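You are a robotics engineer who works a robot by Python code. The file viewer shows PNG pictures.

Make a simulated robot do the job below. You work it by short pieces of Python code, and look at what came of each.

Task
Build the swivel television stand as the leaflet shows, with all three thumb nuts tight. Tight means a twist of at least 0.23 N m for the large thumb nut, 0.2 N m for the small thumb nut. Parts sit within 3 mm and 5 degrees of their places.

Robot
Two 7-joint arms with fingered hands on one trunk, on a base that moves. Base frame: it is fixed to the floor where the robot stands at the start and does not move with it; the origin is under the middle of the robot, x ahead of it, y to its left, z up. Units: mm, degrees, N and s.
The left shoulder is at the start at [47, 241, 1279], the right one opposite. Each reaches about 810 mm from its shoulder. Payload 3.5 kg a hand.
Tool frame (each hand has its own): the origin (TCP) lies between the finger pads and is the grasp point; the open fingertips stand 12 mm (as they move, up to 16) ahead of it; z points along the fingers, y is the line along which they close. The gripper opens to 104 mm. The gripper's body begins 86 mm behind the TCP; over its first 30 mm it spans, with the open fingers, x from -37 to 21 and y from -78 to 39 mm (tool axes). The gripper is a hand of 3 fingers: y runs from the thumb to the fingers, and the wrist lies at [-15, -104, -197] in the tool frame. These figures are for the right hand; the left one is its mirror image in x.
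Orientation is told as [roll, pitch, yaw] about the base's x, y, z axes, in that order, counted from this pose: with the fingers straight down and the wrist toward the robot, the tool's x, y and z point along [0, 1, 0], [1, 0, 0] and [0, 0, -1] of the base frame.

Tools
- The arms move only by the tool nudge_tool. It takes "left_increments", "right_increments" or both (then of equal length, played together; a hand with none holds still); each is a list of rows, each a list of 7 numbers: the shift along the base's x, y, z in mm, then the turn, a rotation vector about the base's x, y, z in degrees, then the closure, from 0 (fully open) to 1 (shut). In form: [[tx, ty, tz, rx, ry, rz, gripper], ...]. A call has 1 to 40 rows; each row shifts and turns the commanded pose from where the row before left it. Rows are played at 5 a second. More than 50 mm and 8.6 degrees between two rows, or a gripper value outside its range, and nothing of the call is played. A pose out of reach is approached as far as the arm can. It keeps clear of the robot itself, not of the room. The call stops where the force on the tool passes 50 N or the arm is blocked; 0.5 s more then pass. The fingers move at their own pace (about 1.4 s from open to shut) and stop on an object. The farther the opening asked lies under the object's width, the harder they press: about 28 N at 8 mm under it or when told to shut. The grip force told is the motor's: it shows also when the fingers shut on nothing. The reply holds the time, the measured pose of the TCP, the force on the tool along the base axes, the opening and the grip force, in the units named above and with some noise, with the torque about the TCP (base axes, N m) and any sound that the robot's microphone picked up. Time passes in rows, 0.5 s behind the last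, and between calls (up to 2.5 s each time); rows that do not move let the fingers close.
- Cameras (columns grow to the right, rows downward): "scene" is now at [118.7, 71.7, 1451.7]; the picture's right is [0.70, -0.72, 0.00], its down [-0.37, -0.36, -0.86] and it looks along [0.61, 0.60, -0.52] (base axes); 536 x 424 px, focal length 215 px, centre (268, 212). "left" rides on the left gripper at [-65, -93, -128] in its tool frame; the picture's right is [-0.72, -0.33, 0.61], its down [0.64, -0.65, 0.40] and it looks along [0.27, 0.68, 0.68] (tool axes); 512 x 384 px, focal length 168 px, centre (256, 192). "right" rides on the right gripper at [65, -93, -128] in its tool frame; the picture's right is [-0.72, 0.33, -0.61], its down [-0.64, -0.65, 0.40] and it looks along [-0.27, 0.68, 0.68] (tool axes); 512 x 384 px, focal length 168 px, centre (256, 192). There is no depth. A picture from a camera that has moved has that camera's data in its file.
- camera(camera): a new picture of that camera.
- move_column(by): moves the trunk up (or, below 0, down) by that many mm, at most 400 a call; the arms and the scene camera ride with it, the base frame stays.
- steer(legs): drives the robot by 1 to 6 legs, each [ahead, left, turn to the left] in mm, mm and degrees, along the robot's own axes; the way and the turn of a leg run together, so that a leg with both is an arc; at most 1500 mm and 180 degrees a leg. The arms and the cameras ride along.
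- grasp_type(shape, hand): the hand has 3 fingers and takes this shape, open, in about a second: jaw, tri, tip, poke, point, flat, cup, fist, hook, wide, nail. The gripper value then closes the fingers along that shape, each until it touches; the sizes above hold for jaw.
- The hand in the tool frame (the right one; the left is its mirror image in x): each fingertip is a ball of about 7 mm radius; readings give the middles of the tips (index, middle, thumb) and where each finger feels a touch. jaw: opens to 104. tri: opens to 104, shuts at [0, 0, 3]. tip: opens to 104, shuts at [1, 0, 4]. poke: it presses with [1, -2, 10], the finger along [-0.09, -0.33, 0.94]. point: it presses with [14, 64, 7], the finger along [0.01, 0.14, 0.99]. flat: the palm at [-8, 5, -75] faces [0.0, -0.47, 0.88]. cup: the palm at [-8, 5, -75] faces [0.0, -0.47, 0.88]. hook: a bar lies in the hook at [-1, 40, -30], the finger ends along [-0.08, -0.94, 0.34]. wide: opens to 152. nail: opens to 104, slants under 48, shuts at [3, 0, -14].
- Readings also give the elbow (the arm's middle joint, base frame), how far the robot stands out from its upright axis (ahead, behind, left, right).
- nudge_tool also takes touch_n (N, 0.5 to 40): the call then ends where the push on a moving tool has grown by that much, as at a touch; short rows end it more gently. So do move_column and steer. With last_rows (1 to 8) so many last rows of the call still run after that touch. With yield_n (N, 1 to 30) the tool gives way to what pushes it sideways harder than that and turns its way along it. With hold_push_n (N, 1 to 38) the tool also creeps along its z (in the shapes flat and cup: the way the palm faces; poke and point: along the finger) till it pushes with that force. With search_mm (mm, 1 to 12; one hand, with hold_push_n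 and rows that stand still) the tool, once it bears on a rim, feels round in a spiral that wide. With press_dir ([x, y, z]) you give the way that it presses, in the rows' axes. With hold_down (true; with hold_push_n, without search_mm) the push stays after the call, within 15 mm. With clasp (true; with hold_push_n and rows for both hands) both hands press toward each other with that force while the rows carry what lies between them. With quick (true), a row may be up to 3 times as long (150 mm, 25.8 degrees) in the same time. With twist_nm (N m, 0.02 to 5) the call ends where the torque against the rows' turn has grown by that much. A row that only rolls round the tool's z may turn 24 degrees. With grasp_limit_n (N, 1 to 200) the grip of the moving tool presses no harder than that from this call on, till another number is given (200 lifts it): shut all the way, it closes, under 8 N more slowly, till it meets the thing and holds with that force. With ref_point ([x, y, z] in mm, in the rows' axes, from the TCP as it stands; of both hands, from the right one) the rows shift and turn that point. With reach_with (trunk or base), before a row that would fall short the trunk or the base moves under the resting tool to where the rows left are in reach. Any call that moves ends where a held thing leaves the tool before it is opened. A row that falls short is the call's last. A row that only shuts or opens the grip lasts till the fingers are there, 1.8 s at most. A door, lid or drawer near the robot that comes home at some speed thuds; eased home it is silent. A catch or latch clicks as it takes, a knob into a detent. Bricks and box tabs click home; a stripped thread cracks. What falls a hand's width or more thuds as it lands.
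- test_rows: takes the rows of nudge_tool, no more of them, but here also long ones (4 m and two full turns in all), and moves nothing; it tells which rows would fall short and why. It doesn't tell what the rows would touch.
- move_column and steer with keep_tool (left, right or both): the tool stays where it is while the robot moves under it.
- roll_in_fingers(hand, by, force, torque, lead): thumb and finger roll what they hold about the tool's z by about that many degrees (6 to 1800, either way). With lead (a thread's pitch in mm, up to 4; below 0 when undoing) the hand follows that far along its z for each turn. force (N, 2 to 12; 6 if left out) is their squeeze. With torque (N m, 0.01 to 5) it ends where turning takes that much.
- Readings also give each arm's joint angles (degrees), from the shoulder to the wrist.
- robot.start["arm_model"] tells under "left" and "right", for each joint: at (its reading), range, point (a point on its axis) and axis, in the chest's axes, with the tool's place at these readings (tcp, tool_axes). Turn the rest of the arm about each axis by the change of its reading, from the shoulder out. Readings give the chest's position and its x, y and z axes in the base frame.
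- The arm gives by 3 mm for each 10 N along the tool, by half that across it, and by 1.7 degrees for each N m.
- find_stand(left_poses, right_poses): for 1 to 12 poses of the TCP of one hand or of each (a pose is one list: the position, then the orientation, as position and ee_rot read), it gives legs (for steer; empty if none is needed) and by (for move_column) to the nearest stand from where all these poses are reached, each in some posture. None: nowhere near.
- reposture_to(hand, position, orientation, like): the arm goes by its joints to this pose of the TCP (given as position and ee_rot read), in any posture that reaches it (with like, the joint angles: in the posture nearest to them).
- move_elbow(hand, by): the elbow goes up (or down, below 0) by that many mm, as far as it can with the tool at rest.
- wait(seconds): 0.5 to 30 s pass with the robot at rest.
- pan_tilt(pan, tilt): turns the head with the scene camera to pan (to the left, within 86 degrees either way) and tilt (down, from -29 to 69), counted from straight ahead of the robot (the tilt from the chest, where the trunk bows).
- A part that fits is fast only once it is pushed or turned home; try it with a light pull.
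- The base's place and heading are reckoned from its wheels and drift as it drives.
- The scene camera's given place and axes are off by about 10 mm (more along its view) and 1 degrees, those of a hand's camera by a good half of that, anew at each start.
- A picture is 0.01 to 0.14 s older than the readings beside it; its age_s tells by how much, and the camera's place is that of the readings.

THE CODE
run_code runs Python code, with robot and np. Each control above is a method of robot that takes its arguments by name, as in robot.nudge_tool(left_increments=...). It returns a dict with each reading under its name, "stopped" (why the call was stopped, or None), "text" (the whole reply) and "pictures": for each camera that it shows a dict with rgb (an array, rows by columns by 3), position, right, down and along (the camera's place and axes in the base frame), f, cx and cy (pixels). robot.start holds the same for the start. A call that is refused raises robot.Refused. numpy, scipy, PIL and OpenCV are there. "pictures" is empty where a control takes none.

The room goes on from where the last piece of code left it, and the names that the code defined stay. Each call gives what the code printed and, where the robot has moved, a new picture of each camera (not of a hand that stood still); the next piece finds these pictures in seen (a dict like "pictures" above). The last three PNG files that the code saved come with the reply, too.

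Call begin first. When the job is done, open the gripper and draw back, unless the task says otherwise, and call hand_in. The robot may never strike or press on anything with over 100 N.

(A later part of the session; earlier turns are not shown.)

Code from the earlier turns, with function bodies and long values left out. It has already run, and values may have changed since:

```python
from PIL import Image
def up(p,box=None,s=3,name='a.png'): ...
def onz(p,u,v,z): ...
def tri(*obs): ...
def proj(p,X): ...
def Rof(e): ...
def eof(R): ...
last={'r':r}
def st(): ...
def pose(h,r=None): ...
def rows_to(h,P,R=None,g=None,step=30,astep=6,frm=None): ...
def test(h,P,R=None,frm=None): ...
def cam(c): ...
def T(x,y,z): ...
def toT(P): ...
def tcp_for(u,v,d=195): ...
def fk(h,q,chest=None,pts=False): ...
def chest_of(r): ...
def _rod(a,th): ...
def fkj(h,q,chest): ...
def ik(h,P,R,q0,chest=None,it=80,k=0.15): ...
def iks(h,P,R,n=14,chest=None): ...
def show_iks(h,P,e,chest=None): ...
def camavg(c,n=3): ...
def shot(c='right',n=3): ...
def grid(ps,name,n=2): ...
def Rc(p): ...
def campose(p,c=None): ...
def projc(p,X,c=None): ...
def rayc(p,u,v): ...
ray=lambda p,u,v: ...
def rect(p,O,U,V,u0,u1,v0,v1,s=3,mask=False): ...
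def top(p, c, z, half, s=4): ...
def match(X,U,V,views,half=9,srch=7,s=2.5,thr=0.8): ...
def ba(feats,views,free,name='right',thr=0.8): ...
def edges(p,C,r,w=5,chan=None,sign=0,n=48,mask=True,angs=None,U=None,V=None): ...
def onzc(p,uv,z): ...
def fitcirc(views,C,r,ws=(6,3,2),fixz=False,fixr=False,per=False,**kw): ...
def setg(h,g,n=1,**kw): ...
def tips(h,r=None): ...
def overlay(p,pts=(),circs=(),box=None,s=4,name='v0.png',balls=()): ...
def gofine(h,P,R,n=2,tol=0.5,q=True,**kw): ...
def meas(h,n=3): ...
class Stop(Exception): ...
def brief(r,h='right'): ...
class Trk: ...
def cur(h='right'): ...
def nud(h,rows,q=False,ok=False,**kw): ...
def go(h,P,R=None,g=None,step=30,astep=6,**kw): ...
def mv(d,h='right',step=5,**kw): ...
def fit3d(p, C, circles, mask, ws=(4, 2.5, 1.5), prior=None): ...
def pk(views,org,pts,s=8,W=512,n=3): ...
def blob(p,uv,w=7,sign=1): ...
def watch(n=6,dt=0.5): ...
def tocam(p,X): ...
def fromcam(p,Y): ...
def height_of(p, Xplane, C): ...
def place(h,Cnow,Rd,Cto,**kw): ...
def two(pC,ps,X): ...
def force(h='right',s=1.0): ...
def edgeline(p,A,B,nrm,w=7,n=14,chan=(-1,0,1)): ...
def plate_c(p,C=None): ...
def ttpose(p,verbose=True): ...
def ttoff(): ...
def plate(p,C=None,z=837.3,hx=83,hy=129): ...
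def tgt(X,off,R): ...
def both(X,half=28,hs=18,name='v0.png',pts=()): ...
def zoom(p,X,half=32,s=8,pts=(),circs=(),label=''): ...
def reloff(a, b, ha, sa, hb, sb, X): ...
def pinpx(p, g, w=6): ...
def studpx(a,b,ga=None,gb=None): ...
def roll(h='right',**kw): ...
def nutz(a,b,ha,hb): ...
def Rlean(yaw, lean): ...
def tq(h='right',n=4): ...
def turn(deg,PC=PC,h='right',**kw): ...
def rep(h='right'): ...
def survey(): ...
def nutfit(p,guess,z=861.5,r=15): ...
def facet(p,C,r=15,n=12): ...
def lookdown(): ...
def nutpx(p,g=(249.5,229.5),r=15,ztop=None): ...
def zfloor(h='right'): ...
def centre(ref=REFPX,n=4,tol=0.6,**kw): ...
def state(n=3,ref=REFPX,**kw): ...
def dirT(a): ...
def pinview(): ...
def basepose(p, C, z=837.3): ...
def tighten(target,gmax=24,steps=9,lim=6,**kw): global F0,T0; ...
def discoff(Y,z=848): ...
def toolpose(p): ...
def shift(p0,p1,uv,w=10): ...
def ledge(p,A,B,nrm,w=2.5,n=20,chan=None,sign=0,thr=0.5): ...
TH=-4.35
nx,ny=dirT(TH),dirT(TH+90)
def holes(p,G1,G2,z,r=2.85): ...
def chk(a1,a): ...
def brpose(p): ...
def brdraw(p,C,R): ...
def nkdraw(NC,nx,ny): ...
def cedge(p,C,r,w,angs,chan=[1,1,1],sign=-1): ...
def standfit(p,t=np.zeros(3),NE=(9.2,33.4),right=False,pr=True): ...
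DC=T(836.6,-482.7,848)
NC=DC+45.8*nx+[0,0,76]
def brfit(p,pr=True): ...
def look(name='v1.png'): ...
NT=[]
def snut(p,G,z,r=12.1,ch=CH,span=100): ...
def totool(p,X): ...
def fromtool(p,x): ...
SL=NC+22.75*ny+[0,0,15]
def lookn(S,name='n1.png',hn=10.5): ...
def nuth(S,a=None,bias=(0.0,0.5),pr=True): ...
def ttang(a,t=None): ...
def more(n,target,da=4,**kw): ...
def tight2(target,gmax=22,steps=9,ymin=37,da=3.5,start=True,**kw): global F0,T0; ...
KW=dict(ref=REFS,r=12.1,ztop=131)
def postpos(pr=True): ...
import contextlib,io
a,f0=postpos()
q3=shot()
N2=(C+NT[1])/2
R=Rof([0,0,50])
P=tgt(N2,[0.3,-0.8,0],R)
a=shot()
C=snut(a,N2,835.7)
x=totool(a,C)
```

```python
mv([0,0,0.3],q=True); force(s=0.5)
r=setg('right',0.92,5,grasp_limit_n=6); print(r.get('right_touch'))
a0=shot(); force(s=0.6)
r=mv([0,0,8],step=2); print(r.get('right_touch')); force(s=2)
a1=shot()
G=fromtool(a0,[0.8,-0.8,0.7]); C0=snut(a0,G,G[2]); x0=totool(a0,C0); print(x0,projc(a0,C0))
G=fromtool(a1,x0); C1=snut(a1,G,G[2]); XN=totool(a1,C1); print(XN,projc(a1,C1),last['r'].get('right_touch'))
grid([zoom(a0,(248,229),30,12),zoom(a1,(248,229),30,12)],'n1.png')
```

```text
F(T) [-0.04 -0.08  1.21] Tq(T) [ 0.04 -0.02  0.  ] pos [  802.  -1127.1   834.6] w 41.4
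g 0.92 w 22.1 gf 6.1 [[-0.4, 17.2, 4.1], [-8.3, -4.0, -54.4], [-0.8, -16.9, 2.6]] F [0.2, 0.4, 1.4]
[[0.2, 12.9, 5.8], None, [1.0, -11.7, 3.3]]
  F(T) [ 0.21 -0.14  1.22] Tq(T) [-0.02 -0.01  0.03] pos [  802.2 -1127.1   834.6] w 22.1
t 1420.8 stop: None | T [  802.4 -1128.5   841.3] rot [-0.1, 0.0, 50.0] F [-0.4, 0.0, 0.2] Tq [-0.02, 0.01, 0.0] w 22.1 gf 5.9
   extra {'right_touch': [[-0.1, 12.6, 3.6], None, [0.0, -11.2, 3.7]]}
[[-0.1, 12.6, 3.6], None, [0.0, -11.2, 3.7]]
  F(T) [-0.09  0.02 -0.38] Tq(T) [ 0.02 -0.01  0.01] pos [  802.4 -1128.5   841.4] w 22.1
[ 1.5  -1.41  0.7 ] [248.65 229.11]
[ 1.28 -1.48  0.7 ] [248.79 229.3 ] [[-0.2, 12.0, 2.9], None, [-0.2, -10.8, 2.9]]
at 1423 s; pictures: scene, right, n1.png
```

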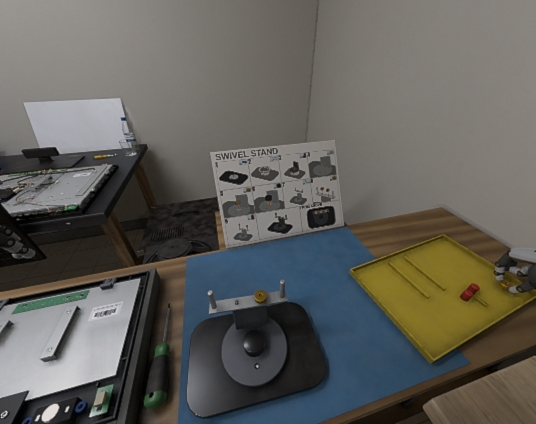

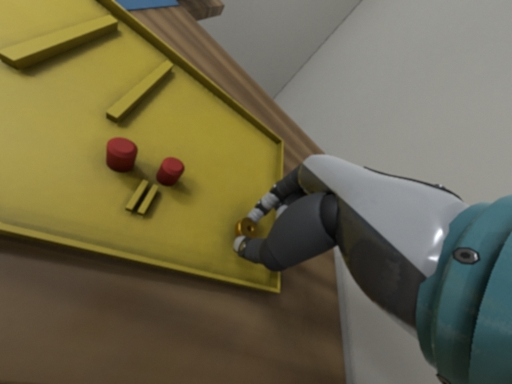

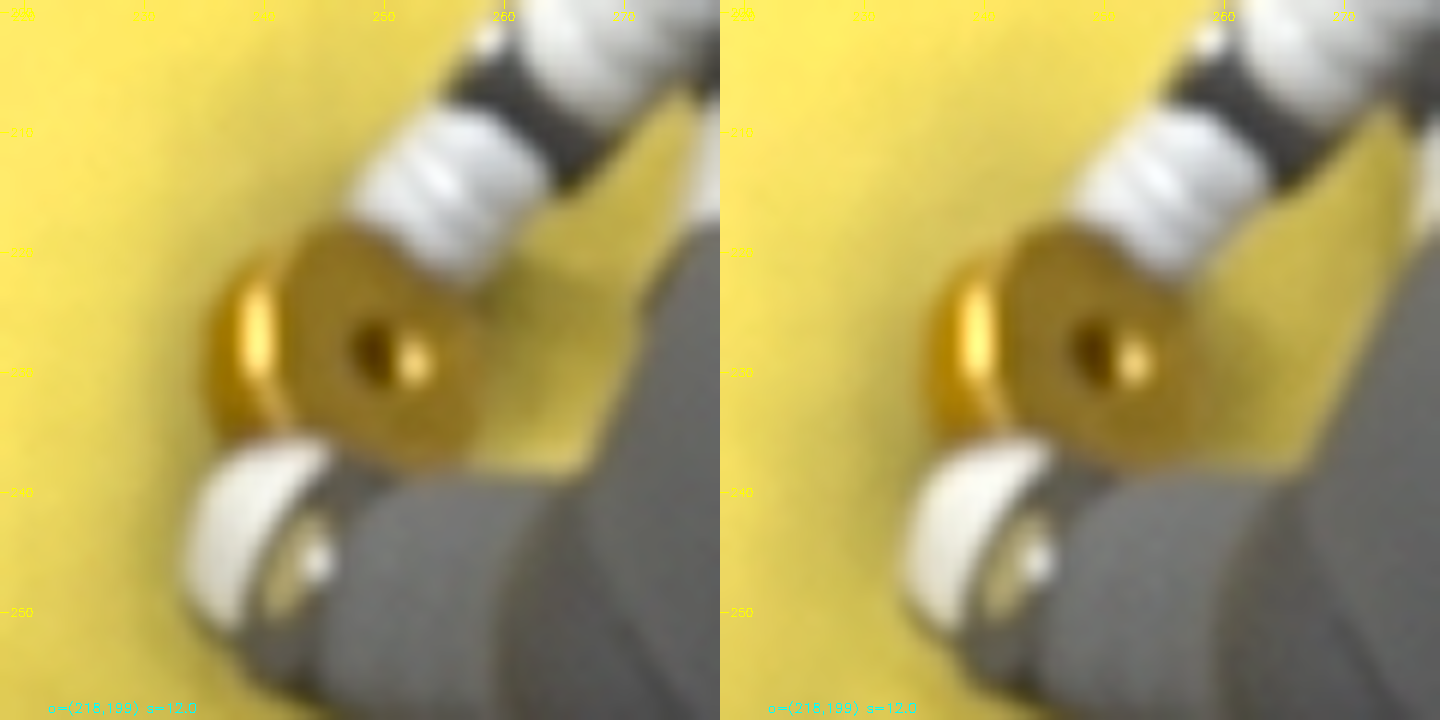

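```python
NA=a1
P,R=cur(); go('right',P+[0,0,60],R,step=10,q=True)
go('right',T(840,-1000,1010),Rof([0,0,56]),step=20,q=True)
R=Rof([0,0,56]); P=tgt(SL,[XN[0],XN[1],0],R); P[2]=1010
go('right',P,R,step=25,q=True); print(last['r'].get('right_touch'))
P[2]=975; go('right',P,R,step=6,touch_n=2); force(s=0.6)
a,o=lookn(SL)
```

```text
[[0.1, 12.3, 4.1], None, [1.1, -10.8, 2.1]]
t 1433.4 stop: None | T [ 886.2 -465.   975. ] rot [0.2, 0.1, 56.1] F [0.1, -0.1, 0.0] Tq [0.01, 0.01, -0.02] w 20.8 gf 6.0
   extra {'right_touch': [[-0.2, 12.1, 4.3], None, [0.2, -11.0, 3.6]]}
  F(T) [-0.29  0.14 -0.75] Tq(T) [ 0.    0.01 -0.02] pos [ 886.2 -465.3  975.1] w 20.8
nut tool [ 1.6 -1.5  0.7] px [248.5 229.1] stand [-0.2  1.2 -0.2] nutbottom-stud [ 2.   -1.62 27.15]
at 1434 s; pictures: scene, right, n1.png
```

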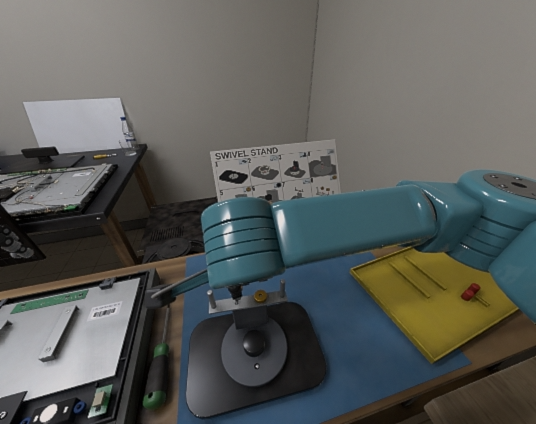

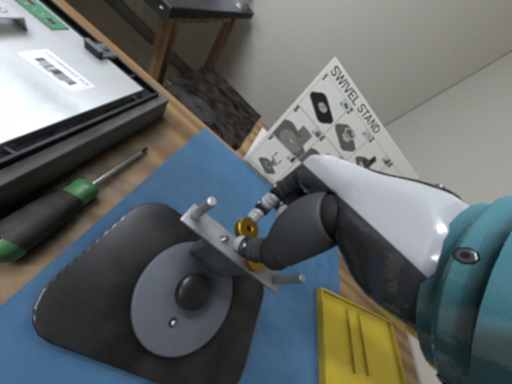

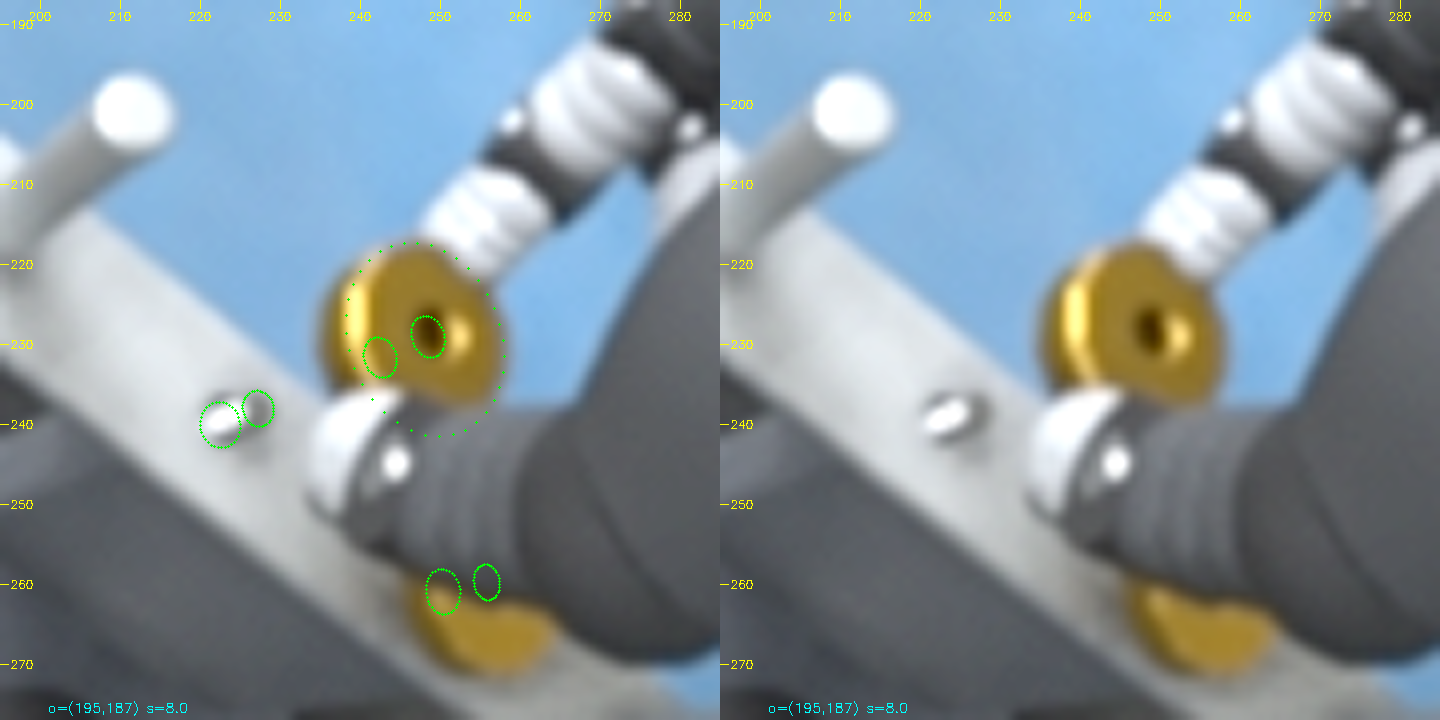

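```python
TG=np.array([-0.2,0.5])
e=o[:2]-TG; mv(-e[0]*nx-e[1]*ny+[0,0,-20],step=3,touch_n=2); force(s=0.6)
a,o=lookn(SL)
for i in range(4):
    e=o[:2]-TG
    if np.abs(e).max()<0.5 and o[2]<5.5: break
    mv(-0.7*e[0]*nx-0.7*e[1]*ny+[0,0,-1.0 if o[2]>5 else 0],q=True); F=force(s=0.5); a,o=lookn(SL)
F=np.array([0,0,-0.4])
for i in range(16):
    e=o[:2]-TG; side=np.hypot(*F[:2])>0.6
    c=np.r_[np.clip(F[:2]*0.35,-0.6,0.6),0] if side else (-0.4*e[0]*nx-0.4*e[1]*ny if o[2]>0 else np.zeros(3))
    mv(c+[0,0,-0.1 if F[2]>0.8 else -0.9],q=True); F=force(s=0.6); a,o=lookn(SL)
    if (F[2]>1.0 and o[2]<-2) or F[2]>3 or np.hypot(*F[:2])>3.5: break
print(last['r'].get('right_touch'))
```

```text
t 1435.9 stop: None | T [ 884.4 -464.   954.9] rot [0.2, 0.1, 56.1] F [0.0, 1.2, -0.7] Tq [0.0, 0.01, -0.01] w 20.8 gf 6.0
   extra {'right_touch': [[0.6, 12.2, 4.3], None, [1.5, -11.3, 3.1]]}
  F(T) [-0.46  0.08 -0.18] Tq(T) [ 0.01  0.01 -0.02] pos [ 884.2 -463.9  954.9] w 20.8
nut tool [ 1.6 -1.5  0.7] px [248.5 229.1] stand [ 0.1  0.4 -0.4] nutbottom-stud [-1.19 -0.7   6.22]
  F(T) [ 0.03  0.23 -0.38] Tq(T) [-0.05  0.01  0.01] pos [ 883.8 -463.6  954.2] w 20.8
nut tool [ 1.6 -1.5  0.7] px [248.5 229.1] stand [-0.7  1.7 -0.3] nutbottom-stud [0.14 0.38 4.66]
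  F(T) [-0.12  0.07  0.07] Tq(T) [-0.02  0.01 -0.02] pos [ 883.6 -463.3  952.5] w 20.8
nut tool [ 1.6 -1.6  0.7] px [248.5 229.2] stand [-0.6  0.7  0.7] nutbottom-stud [-1.04  0.6   4.6 ]
  F(T) [ 0.01 -0.02 -0.26] Tq(T) [-0.01  0.03  0.03] pos [ 884.5 -463.   951.7] w 20.8
nut tool [ 1.6 -1.5  0.7] px [248.6 229.1] stand [0.3 1.3 0.3] nutbottom-stud [-0.11  0.36  3.84]
  F(T) [-0.13  0.03 -0.17] Tq(T) [-0.03 -0.06  0.02] pos [ 885.1 -461.4  950.8] w 20.3
nut tool [ 1.5 -0.9  0.7] px [248.8 228.7] stand [ 1.3  1.4 -1.3] nutbottom-stud [0.75 1.28 2.4 ]
  F(T) [-0.12  0.08 -0.48] Tq(T) [ 0.01 -0.01 -0.03] pos [ 882.9 -462.9  950.2] w 19.1
nut tool [ 1.9 -1.3  0.7] px [248.4 228.8] stand [-0.4  0.8  0.3] nutbottom-stud [-0.01  0.7   1.78]
  F(T) [ 0.14 -0.38 -0.48] Tq(T) [0.   0.04 0.01] pos [ 883.  -462.9  950.2] w 18.2
nut tool [ 1.3 -1.6  0.7] px [248.8 229.4] stand [-0.4  0.9  0.3] nutbottom-stud [-0.3   0.04  1.76]
  F(T) [ 0.26 -0.3  -0.26] Tq(T) [-0.05  0.01  0.02] pos [ 884.5 -463.   949.6] w 14.0
nut tool [ 1.8 -2.6  0.7] px [248.  229.9] stand [0.9 0.3 0.3] nutbottom-stud [-1.59  0.66  0.15]
  F(T) [-0.27  0.2  -0.74] Tq(T) [-0.01 -0.01  0.02] pos [ 884.3 -462.4  947.7] w 14.5
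nut tool [ 1.8 -2.4  0.7] px [248.1 229.8] stand [-0.2  0.1 -0.8] nutbottom-stud [-1.39  0.65 -0.79]
  F(T) [-0.57 -0.29 -1.17] Tq(T) [ 0.    0.   -0.01] pos [ 883.7 -462.5  946. ] w 14.4
nut tool [ 2.  -3.   0.7] px [247.7 230.1] stand [0.2 0.5 0.6] nutbottom-stud [-2.14  0.87 -2.46]
  F(T) [-0.42 -0.6  -0.96] Tq(T) [-0.02 -0.05 -0.03] pos [ 883.7 -462.5  945.8] w 14.4
nut tool [ 2.1 -3.4  0.7] px [247.5 230.3] stand [0.2 0.5 0.6] nutbottom-stud [-2.58  0.95 -2.7 ]
  F(T) [-1.48  0.32  1.3 ] Tq(T) [ 0.   -0.02  0.05] pos [ 884.8 -462.8  945.8] w 14.7
nut tool [ 2.  -3.5  0.7] px [247.5 230.5] stand [-0.3 -0.6 -0.9] nutbottom-stud [-2.16  0.78 -3.29]
[[1.2, 11.3, 3.0], None, [0.4, -12.5, 2.9]]
at 1448 s; pictures: scene, right, n1.png
```

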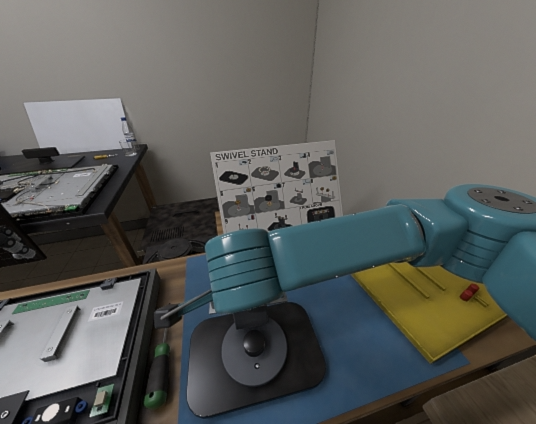

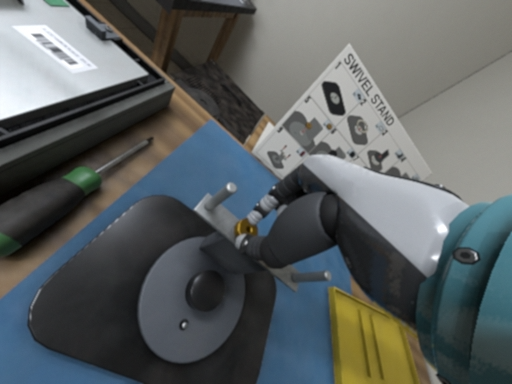

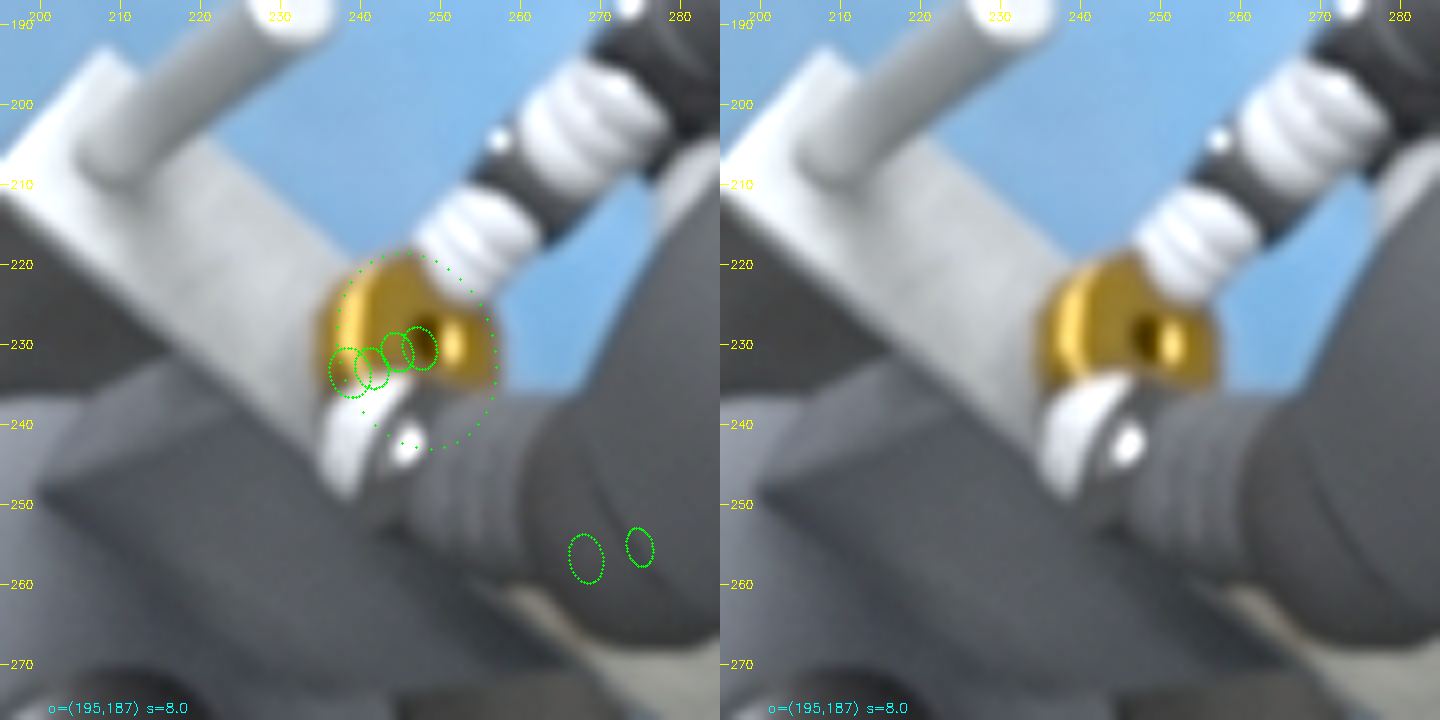

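```python
a,C=nuth(SL)
zt=C[2]-standfit(a,pr=False)[2]; print(zt)
assert zt<947.5
setg('right',0.69,3); force(s=0.5)
a,C=nuth(SL); a_open=a; x=totool(a,C)
mv(cur()[1]@np.array([x[0]-0.5,x[1]+0.7,0])*[1,1,0]+[0,0,-(x[2]+0.5)],q=True,step=1.5); force(s=0.5)
a,C=nuth(SL)
grid([zoom(a_open,(245,229),30,12),zoom(a,(245,229),30,12)],'n1.png')
```

```text
nut top z 944.93 resid [-0.56 -0.66] tool [ 1.  -1.9  2. ] px [248.1 230.2]
944.9298752724717
g 0.69 w 32.3 gf 0.0 [[-0.7, 23.1, 4.3], [-8.7, -3.1, -48.1], [-0.4, -24.6, 2.8]] F [0.5, 0.0, -0.1]
  F(T) [-0.03  0.01  0.16] Tq(T) [-0.    0.02  0.03] pos [ 885.2 -462.9  945.3] w 32.3
nut top z 945.19 resid [-0.41 -0.48] tool [ 1.3 -2.2  1.3] px [248.2 230. ]
  F(T) [-0.42 -0.09 -0.05] Tq(T) [ 0.02  0.   -0.02] pos [ 882.5 -461.9  943.8] w 32.3
nut top z 945.39 resid [-0.38 -0.47] tool [ 1.  -0.  -0.1] px [250.  228.1]
at 1452 s; pictures: scene, right, n1.png
```

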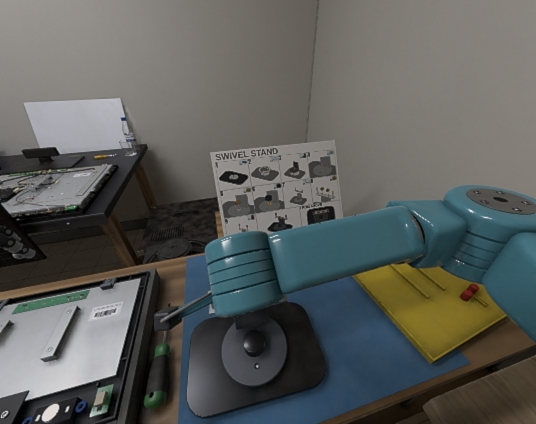

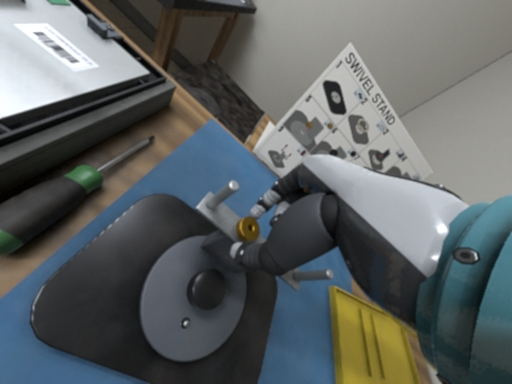

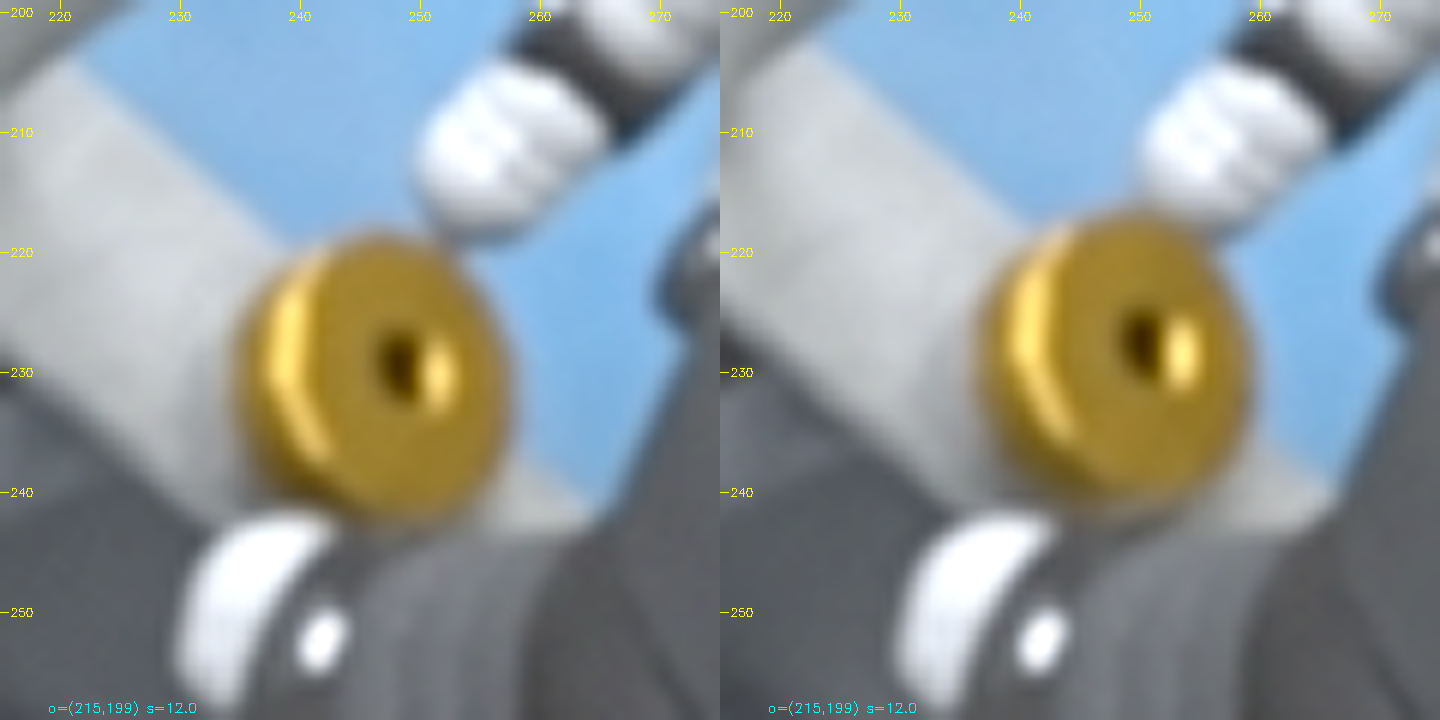

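```python
r=roll(by=720,force=6,lead=1.25,torque=0.1)
force(s=0.5); a,C=nuth(SL)
if not r['stopped']:
    r=roll(by=720,force=6,lead=1.25,torque=0.1)
    force(s=0.5); a,C=nuth(SL)
grid([zoom(a,(245,229),30,12)],'n1.png',1)
```

```text
t 1492.0 stop: None | T [ 883.4 -462.7  941.4] rot [0.2, 0.1, 56.1] F [-0.3, -0.5, 0.2] Tq [-0.03, -0.01, -0.01] w 28.1 gf 0.1
   extra {'right_mean force': [0.19, 0.73, 0.11], 'fingers rolled': 719.0, 'strokes': 19}
fingers rolled: 719.0
strokes: 19
[[4.6, 20.8, 4.8], [-9.4, -2.9, -51.6], [-4.9, -20.0, 3.0]]
  F(T) [0.13 0.29 0.12] Tq(T) [ 0.01 -0.01 -0.03] pos [ 883.4 -462.6  941.5] w 29.1
nut top z 942.76 resid [-0.33 -0.39] tool [ 0.6 -0.6  0.5] px [249.7 228.9]
t 1531.2 stop: the twist at the wrist rose to the torque asked for | T [ 885.  -461.7  939. ] rot [0.9, 0.2, 22.5] F [0.3, -0.8, -0.3] Tq [0.0, 0.0, 0.0] w 27.6 gf 0.1
   extra {'right_mean force': [0.07, 0.14, -0.08], 'fingers rolled': 413.0, 'strokes': 12}
fingers rolled: 413.0
strokes: 12
stopped: the twist at the wrist rose to the torque asked for
[[-0.2, 20.9, 5.1], [-9.4, -4.2, -46.7], [0.3, -22.0, 3.0]]
  F(T) [ 0.23 -0.03  0.08] Tq(T) [-0.01  0.01  0.02] pos [ 885.  -461.7  939. ] w 27.6
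nut top z 941.55 resid [-0.31 -0.09] tool [-0.4 -1.9 -1.3] px [251.  230.1]
at 1532 s; pictures: scene, right, n1.png
```

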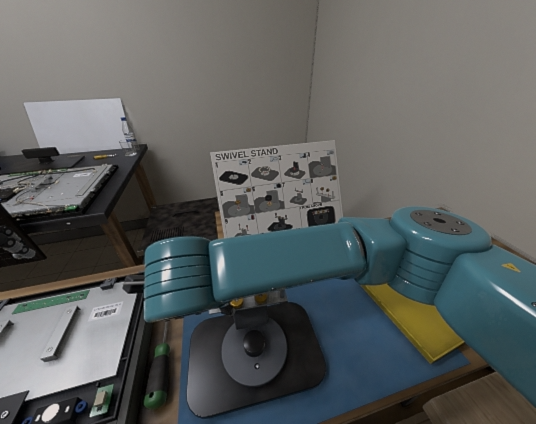

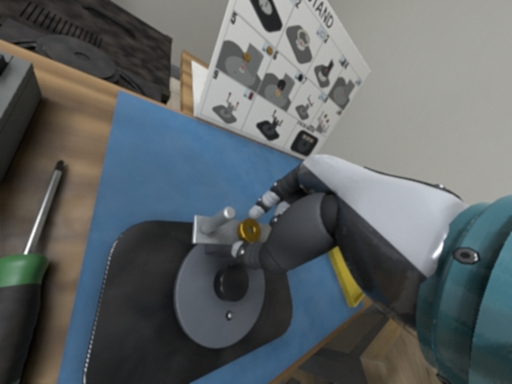

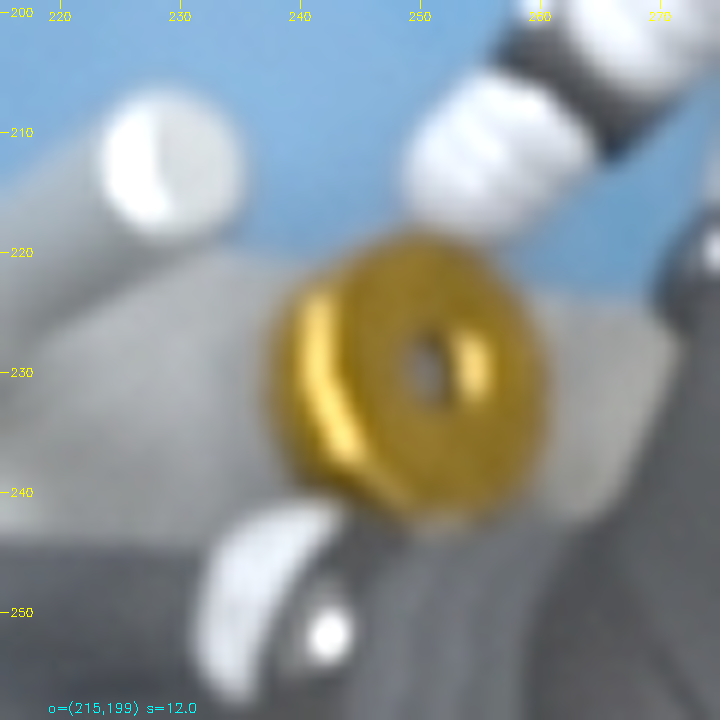

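```python
setg('right',0.63,3,grasp_limit_n=8)
P,R=cur(); go('right',P+[0,0,0.3],Rof([0,0,70]),astep=4,touch_n=4)
force(s=0.5)
a,C=nuth(SL); ttang(a)
p=centre(**KW)
a,C=nuth(SL)
Image.fromarray(top(a,toT(C)[:2],C[2],20,14)).save('n1.png')
```

```text
g 0.63 w 37.1 gf 0.1 [[-0.4, 27.3, 3.8], [-9.4, -4.2, -46.7], [-0.8, -26.9, 3.2]] F [0.1, -0.1, 0.1]
t 1535.6 stop: None | T [ 885.2 -461.9  939.2] rot [-0.2, -0.1, 69.7] F [0.6, 0.1, -0.2] Tq [0.03, 0.0, -0.01] w 37.1 gf 0.1
  F(T) [-0.08  0.12 -0.09] Tq(T) [-0.02 -0.    0.01] pos [ 884.2 -461.7  939.5] w 37.1
nut top z 941.35 resid [-0.23 -0.44] tool [ 0.3 -1.8 -0.2] px [250. 230.]
circle [ 800.04 -479.82  847.01] r 5.14 n 48 views 1 mad 0.22
turntable by hole -3.33 (r 35.9) by bracket edge -6.31 stand [-0.7  0.8 -1. ]
   px [250.   229.97] off [ 0.39 -1.68] facet 0.02 3.3
   px [250.69 228.16] off [0.58 0.72] facet 0.04 3.2
   px [251.27 228.88] off [-0.26  0.47] facet 0.03 3.1
nut top z 941.26 resid [-0.3  -0.59] tool [-0.6  0.1 -0.2] px [251.2 228.9]
at 1537 s; pictures: scene, right, n1.png
```

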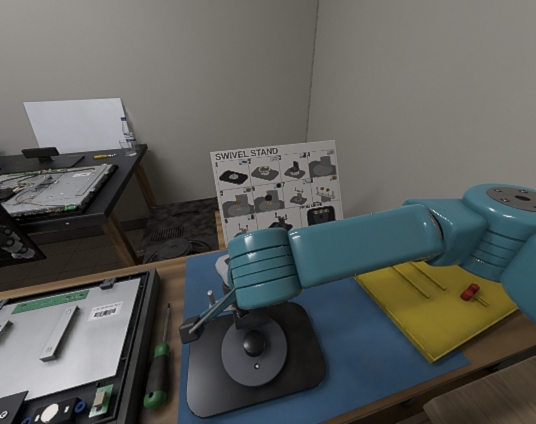

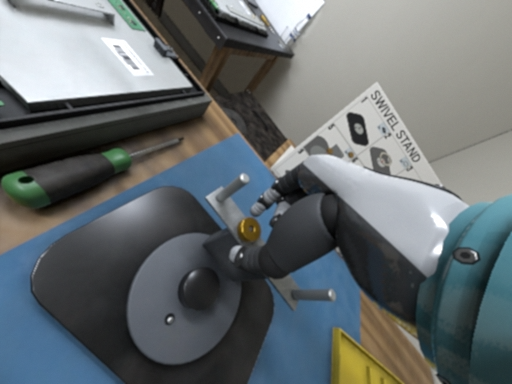

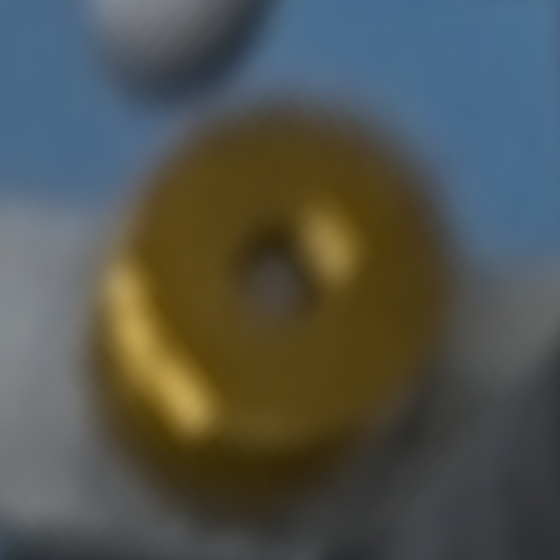

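```python
P,R=cur(); go('right',P+[0,0,-0.4],Rof([0,0,78]),astep=3,touch_n=4,q=True)
p=centre(**KW); nuth(SL)
IM,t=tight2(0.27,gmax=22,steps=12,ymin=35,**KW)
ttang(IM[-1])
grid([zoom(q,(248,229),24,7.5) for q in IM],'n2.png',4)
```

```text
px [251.74 229.78] off [-1.07 -0.05] facet 0.03 2.8
   px [251.22 229.26] off [-0.38  0.05] facet 0.00 0.1
nut top z 941.45 resid [-0.11 -0.34] tool [-0.6 -0.3 -0.4] px [251.3 229.2]
free [ 0. -0.  0.] [-0.05  0.08 -0.09]
g 0.92 w 19.9 gf 8.2 [[0.6, 17.0, 3.7], [-9.4, -3.1, -54.9], [0.5, -18.0, 2.0]] F [0.5, 0.4, -0.5]
[[0.4, 10.7, 4.1], None, [1.4, -11.8, 2.0]]
yaw 78.1 z 938.6 Tz 0.015 Ftool [-0.1  1.  -0.1] off [-0.4 -0.4] w 19.9 gf 7.6 [0.6, 17.0, 3.7] [0.5, -18.0, 2.0]
g 0.92 w 17.0 gf 22.1 [[1.0, 14.8, 4.5], [-10.1, -1.9, -59.2], [-1.3, -16.9, 3.3]] F [-2.2, 1.3, -0.7]
yaw 78.2 z 938.7 Tz 0.055 Ftool [2.1 1.6 0.1] off [-0.9 -0.6] w 16.9 gf 21.7 [1.0, 14.8, 4.5] [-1.3, -16.9, 3.3]
yaw 74.5 z 938.8 Tz 0.079 Ftool [ 0.9 -0.1 -0.2] off [ 1.1 -0.6] w 17.0 gf 21.7 [3.8, 15.3, 3.2] [0.2, -16.9, 1.7]
      [[3.3, 12.0, 4.9], None, [1.7, -11.5, 1.1]]
yaw 71.1 z 938.8 Tz 0.158 Ftool [-3.3 -1.4 -0.5] off [ 1.  -0.9] w 16.9 gf 22.0 [3.2, 14.6, 4.8] [2.2, -17.4, 3.2]
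      [[2.9, 11.7, 5.3], None, [4.1, -11.2, 3.2]]
yaw 67.8 z 938.7 Tz 0.228 Ftool [-4.1  0.4 -0.4] off [ 1.2 -0.3] w 16.5 gf 22.0 [4.6, 14.8, 3.2] [2.2, -17.4, 3.2]
      [[3.6, 12.3, 3.3], None, [2.9, -12.3, 3.0]]
yaw 64.1 z 938.4 Tz -0.041 Ftool [ 3.5  5.7 -0.2] off [-0.5  1.6] w 11.1 gf 7.3 [0.8, 12.1, 3.9] [-0.6, -21.0, 4.0]
      [[1.3, 9.4, 9.0], None, [-2.4, -16.6, 4.1]]
circle [ 791.2  -483.25  847.06] r 5.14 n 48 views 1 mad 0.15
turntable by hole -3.73 (r 37.6) by bracket edge -8.00 stand [-7.8 -3.  -0.9]
at 1561 s; pictures: scene, right, n2.png
```

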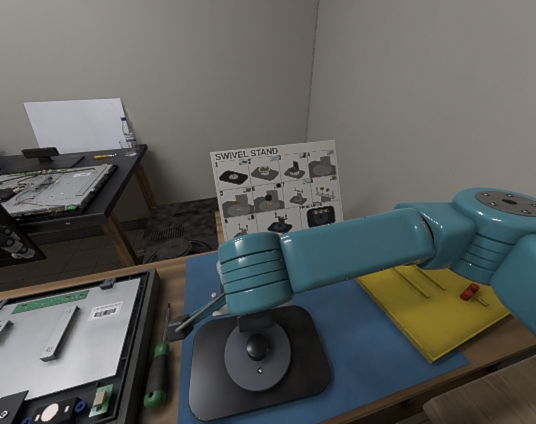

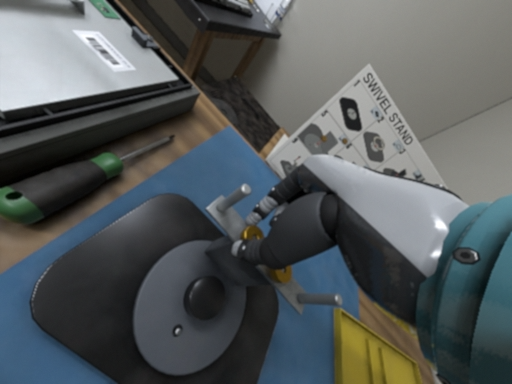

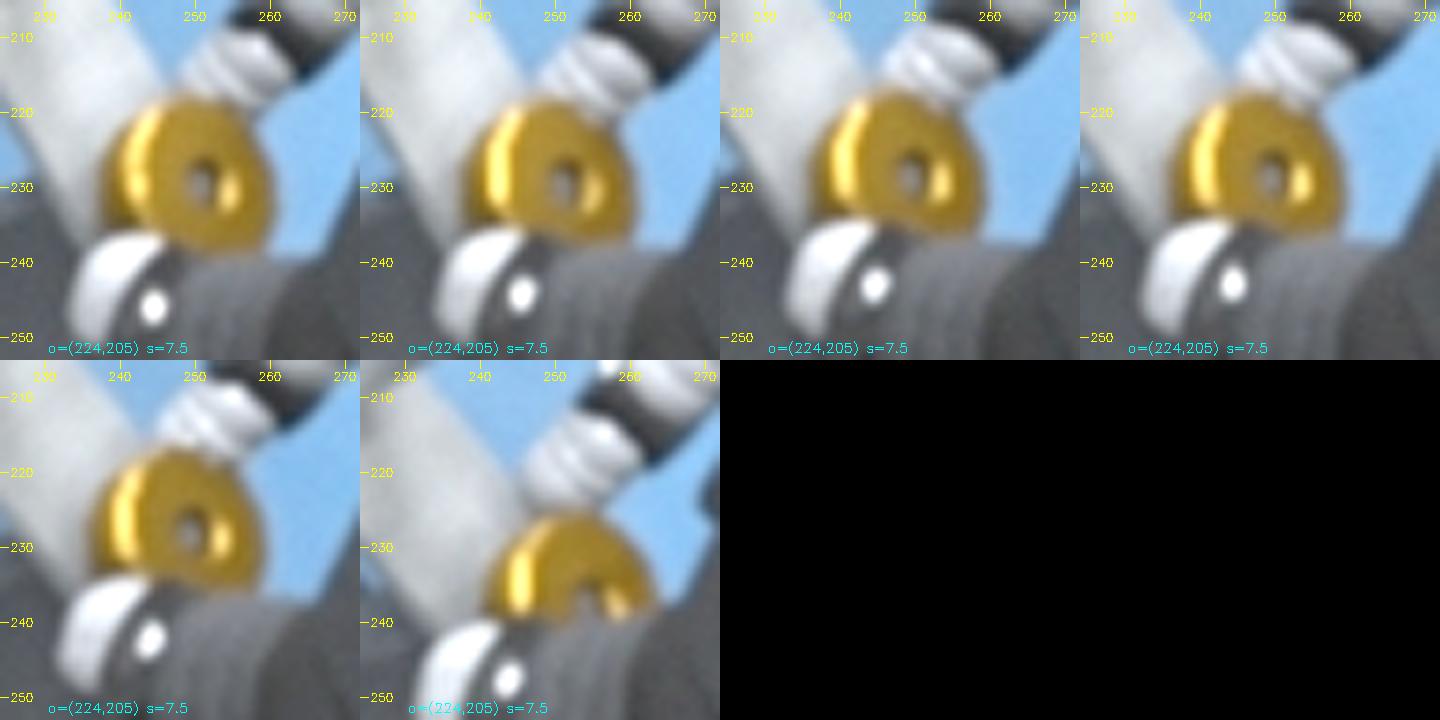

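```python
setg('right',0.6,4,grasp_limit_n=8); force(s=0.5); print(last['r'].get('right_touch'))
P,R=cur(); go('right',np.r_[P[:2],1005],R,step=6,touch_n=3,q=True)
go('right',T(900,-515,1005),Rof([0,0,56]),step=15,q=True); q1=shot()
go('right',T(930,-545,1000),Rof([0,0,56]),step=15,q=True); q2=shot()
for q in (q1,q2):
    t=standfit(q,T(-8,-3,0)); t=standfit(q,t); basepose(q,DC+t)
grid([top(q2,(874,-490),928.3,85,4.2),top(q1,(828,-486),848,85,4.2)],'brk.png')
```

```text
g 0.6 w 42.3 gf 0.0 [[0.1, 27.9, 3.8], [-9.3, -4.2, -47.3], [0.4, -28.9, 2.7]] F [0.7, -1.0, -0.2]
  F(T) [0.03 0.23 0.02] Tq(T) [-0.02  0.03  0.03] pos [ 879.9 -461.2  938.8] w 42.3
None
stand shift [-9.21 -3.8  -2.04] front 10.69 left 32.16 65 20 10
stand shift [-9.21 -3.8  -2.03] front 10.65 left 32.12 65 20 10
base [ 836.57 -487.3 ] heading(T) -5.49 84
stand shift [-9.42 -4.48 -1.51] front 9.68 left 32.81 34 18 10
stand shift [-9.4  -4.49 -1.48] front 9.94 left 32.70 34 17 10
base [ 827.17 -487.6 ] heading(T) -5.25 58
at 1570 s; pictures: scene, right, brk.png
```

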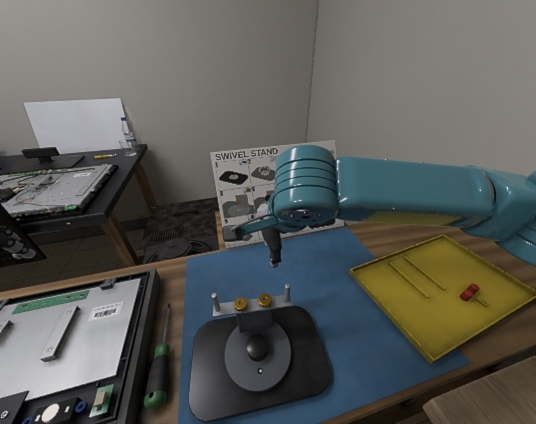

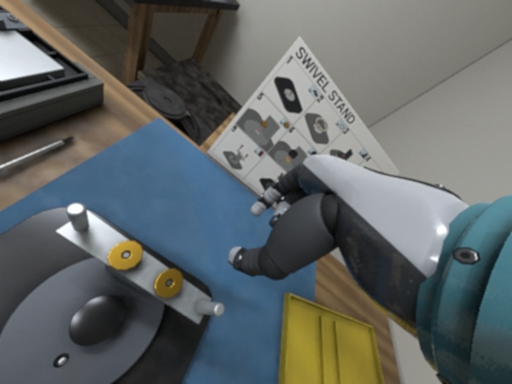

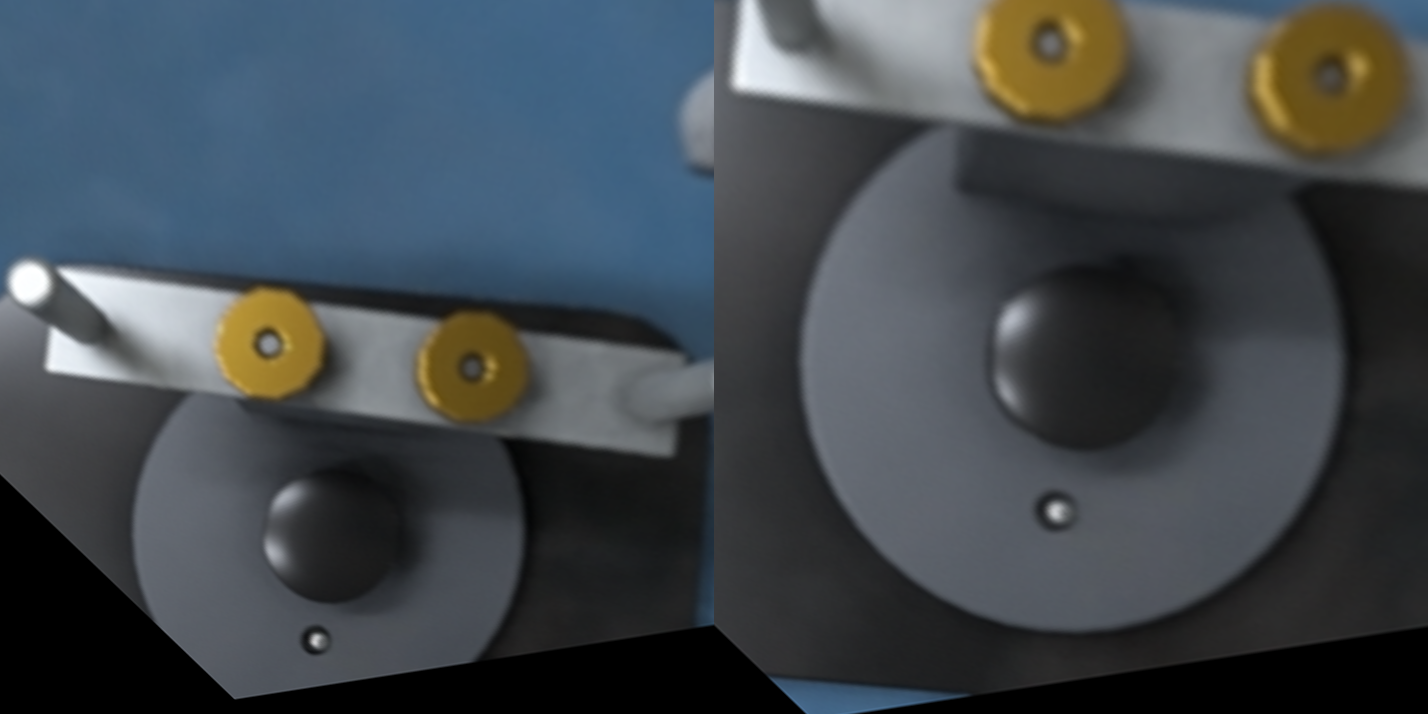

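```python
ts=[standfit(q,T(-9,-4,0),pr=False) for q in (q1,q2)]
t=np.mean(ts,0); t[2]=0
DC=DC+t; TH=-5.8; nx,ny=dirT(TH),dirT(TH+90); NC=DC+45.8*nx+[0,0,76]; SR=NC-22.75*ny+[0,0,15]; SL=NC+22.75*ny+[0,0,15]
for q in (q1,q2):
    t=standfit(q); ttang(q,t)
    L=[]
    for S in (SL,SR):
        G=S+t+[0,0,2.3]; C=snut(q,G,G[2],ch=[1,0,-1],span=110); L.append(C); print('  nut-model',np.array([(C-G)@nx,(C-G)@ny]).round(2),facet(q,C,12.1)[12])
    d=L[0]-L[1]; print('  nuts dir',np.degrees(np.arctan2(d[1],d[0]))-150,np.linalg.norm(d))
t=standfit(q2,pr=False)
grid([top(q2,toT(SL+t)[:2],941.3+t[2],18,16),top(q2,toT(SR+t)[:2],941.3+t[2],18,16)],'n1.png')
```

```text
stand shift [ 0.09  0.35 -2.03] front 10.58 left 32.43 65 16 10
circle [ 791.14 -482.95  845.97] r 5.23 n 48 views 1 mad 0.19
turntable by hole -5.60 (r 36.4) by bracket edge -7.83 stand [ 0.1  0.3 -2. ]
  nut-model [ 0.11 -0.29] (0.072, 8.3)
  nut-model [-0.62 -0.67] (0.05, 14.0)
  nuts dir -6.712767116945457 45.89477985223725
stand shift [-0.09 -0.34 -1.48] front 10.40 left 33.63 34 18 10
circle [ 790.75 -483.31  846.52] r 5.12 n 48 views 1 mad 0.11
turntable by hole -6.07 (r 36.7) by bracket edge -7.50 stand [-0.1 -0.3 -1.5]
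  nut-model [ 0.55 -0.08] (0.091, 7.9)
  nut-model [ 0.09 -0.77] (0.068, 14.5)
  nuts dir -6.367394738026974 46.19116817146204
at 1570 s; pictures: n1.png
```

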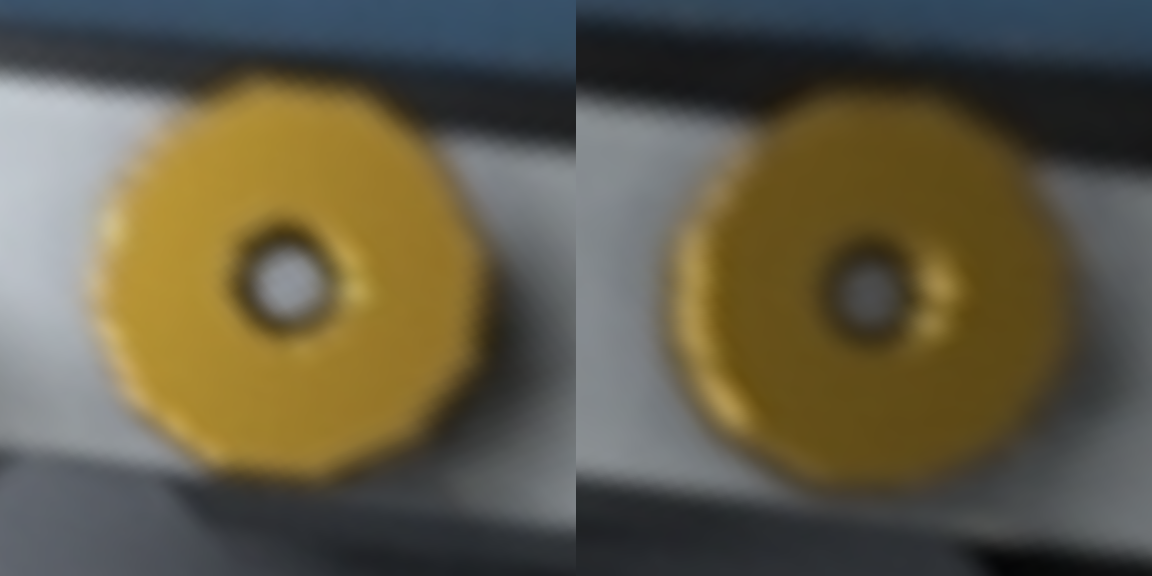

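```python
R=Rof([0,0,82]); P=tgt(SL+0.3*nx,[0.0,-0.7,0],R); P[2]=990
go('right',P,R,step=15,astep=5,q=True); setg('right',0.63,2,grasp_limit_n=8)
P[2]=952; go('right',P,R,step=6,touch_n=3,q=True); force(s=0.5)
a=shot(); t=standfit(a,pr=False); x=totool(a,SL+t+[0,0,2.3]); print(x)
mv(cur()[1]@np.array([x[0],x[1]+0.7,0])*[1,1,0]+[0,0,-(x[2]+0.6)],step=2.5,touch_n=3); force(s=0.5)
p=centre(**KW); a,C=nuth(SL)
IM,t=tight2(0.25,gmax=16,steps=4,ymin=35,da=3,**KW)
grid([zoom(q,(248,229),24,7.5) for q in IM],'n2.png',4)
```

```text
g 0.63 w 34.4 gf 0.0 [[0.0, 25.2, 3.8], [-8.5, -4.3, -48.4], [-0.2, -25.5, 3.1]] F [-0.2, 0.6, -0.1]
  F(T) [-0.14 -0.17  0.16] Tq(T) [ 0.03 -0.02 -0.03] pos [ 876.3 -468.   953.3] w 35.4
[ 0.68 -1.41 13.95]
t 1576.5 stop: None | T [ 875.7 -467.5  937. ] rot [-0.1, 0.2, 81.7] F [0.3, -0.1, -0.7] Tq [-0.01, 0.02, 0.0] w 35.4 gf 0.0
  F(T) [-0.07  0.12 -0.12] Tq(T) [ 0.03 -0.05  0.  ] pos [ 875.7 -467.5  937.1] w 35.4
   px [251.19 229.26] off [-0.36  0.02] facet 0.03 8.2
nut top z 941.73 resid [-0.18 -0.65] tool [-0.2 -0.9 -1.1] px [251.2 229.2]
free [ 0.    0.   -0.01] [ 0.01 -0.04 -0.01]
g 0.92 w 14.9 gf 3.6 [[0.9, 15.9, 4.6], [-9.3, -3.0, -54.3], [-0.3, -17.4, 2.7]] F [0.5, -0.4, 1.6]
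[[0.4, 12.2, 6.0], None, [1.1, -12.2, 4.3]]
yaw 81.7 z 937.5 Tz 0.014 Ftool [-0.2  0.4 -1. ] off [ 0.  -0.2] w 14.8 gf 3.5 [0.9, 15.9, 4.6] [-0.3, -17.4, 2.7]
g 0.92 w 13.5 gf 7.1 [[0.9, 15.9, 4.6], [-9.0, -3.7, -57.9], [1.1, -17.1, 3.2]] F [-0.2, 0.1, 0.7]
yaw 81.7 z 937.5 Tz 0.038 Ftool [ 0.5  0.6 -1.1] off [-0.1 -0.5] w 13.4 gf 7.5 [0.9, 15.9, 4.6] [1.1, -17.1, 3.2]
yaw 79.0 z 938.4 Tz 0.015 Ftool [-1.4  0.4 -2.7] off [ 0.2 -0.4] w 14.7 gf 16.5 [2.2, 15.0, 3.6] [0.2, -17.3, 2.9]
      [[1.6, 12.3, 5.1], None, [0.4, -12.8, 2.9]]
yaw 76.0 z 938.2 Tz 0.155 Ftool [-1.3 -0.4 -0.1] off [ 0.5 -0.2] w 15.3 gf 16.0 [2.2, 15.0, 3.6] [0.2, -17.3, 2.9]
      [[0.7, 11.6, 5.3], None, [1.8, -12.8, 3.3]]
yaw 73.1 z 938.2 Tz 0.211 Ftool [-3.1 -0.6  0.1] off [ 0.5 -0. ] w 14.7 gf 16.3 [2.2, 15.0, 3.6] [0.6, -17.0, 3.0]
      [[1.2, 11.6, 3.8], None, [2.4, -12.3, 3.2]]
yaw 69.6 z 938.5 Tz -0.187 Ftool [4.3 3.  0. ] off [-4.7 -1.2] w 13.3 gf 15.8 [2.6, 12.5, 3.7] [12.5, -8.5, 0.4]
      [[4.4, 13.3, 9.4], None, [7.6, -9.1, 3.6]]
at 1600 s; pictures: scene, right, n2.png
```

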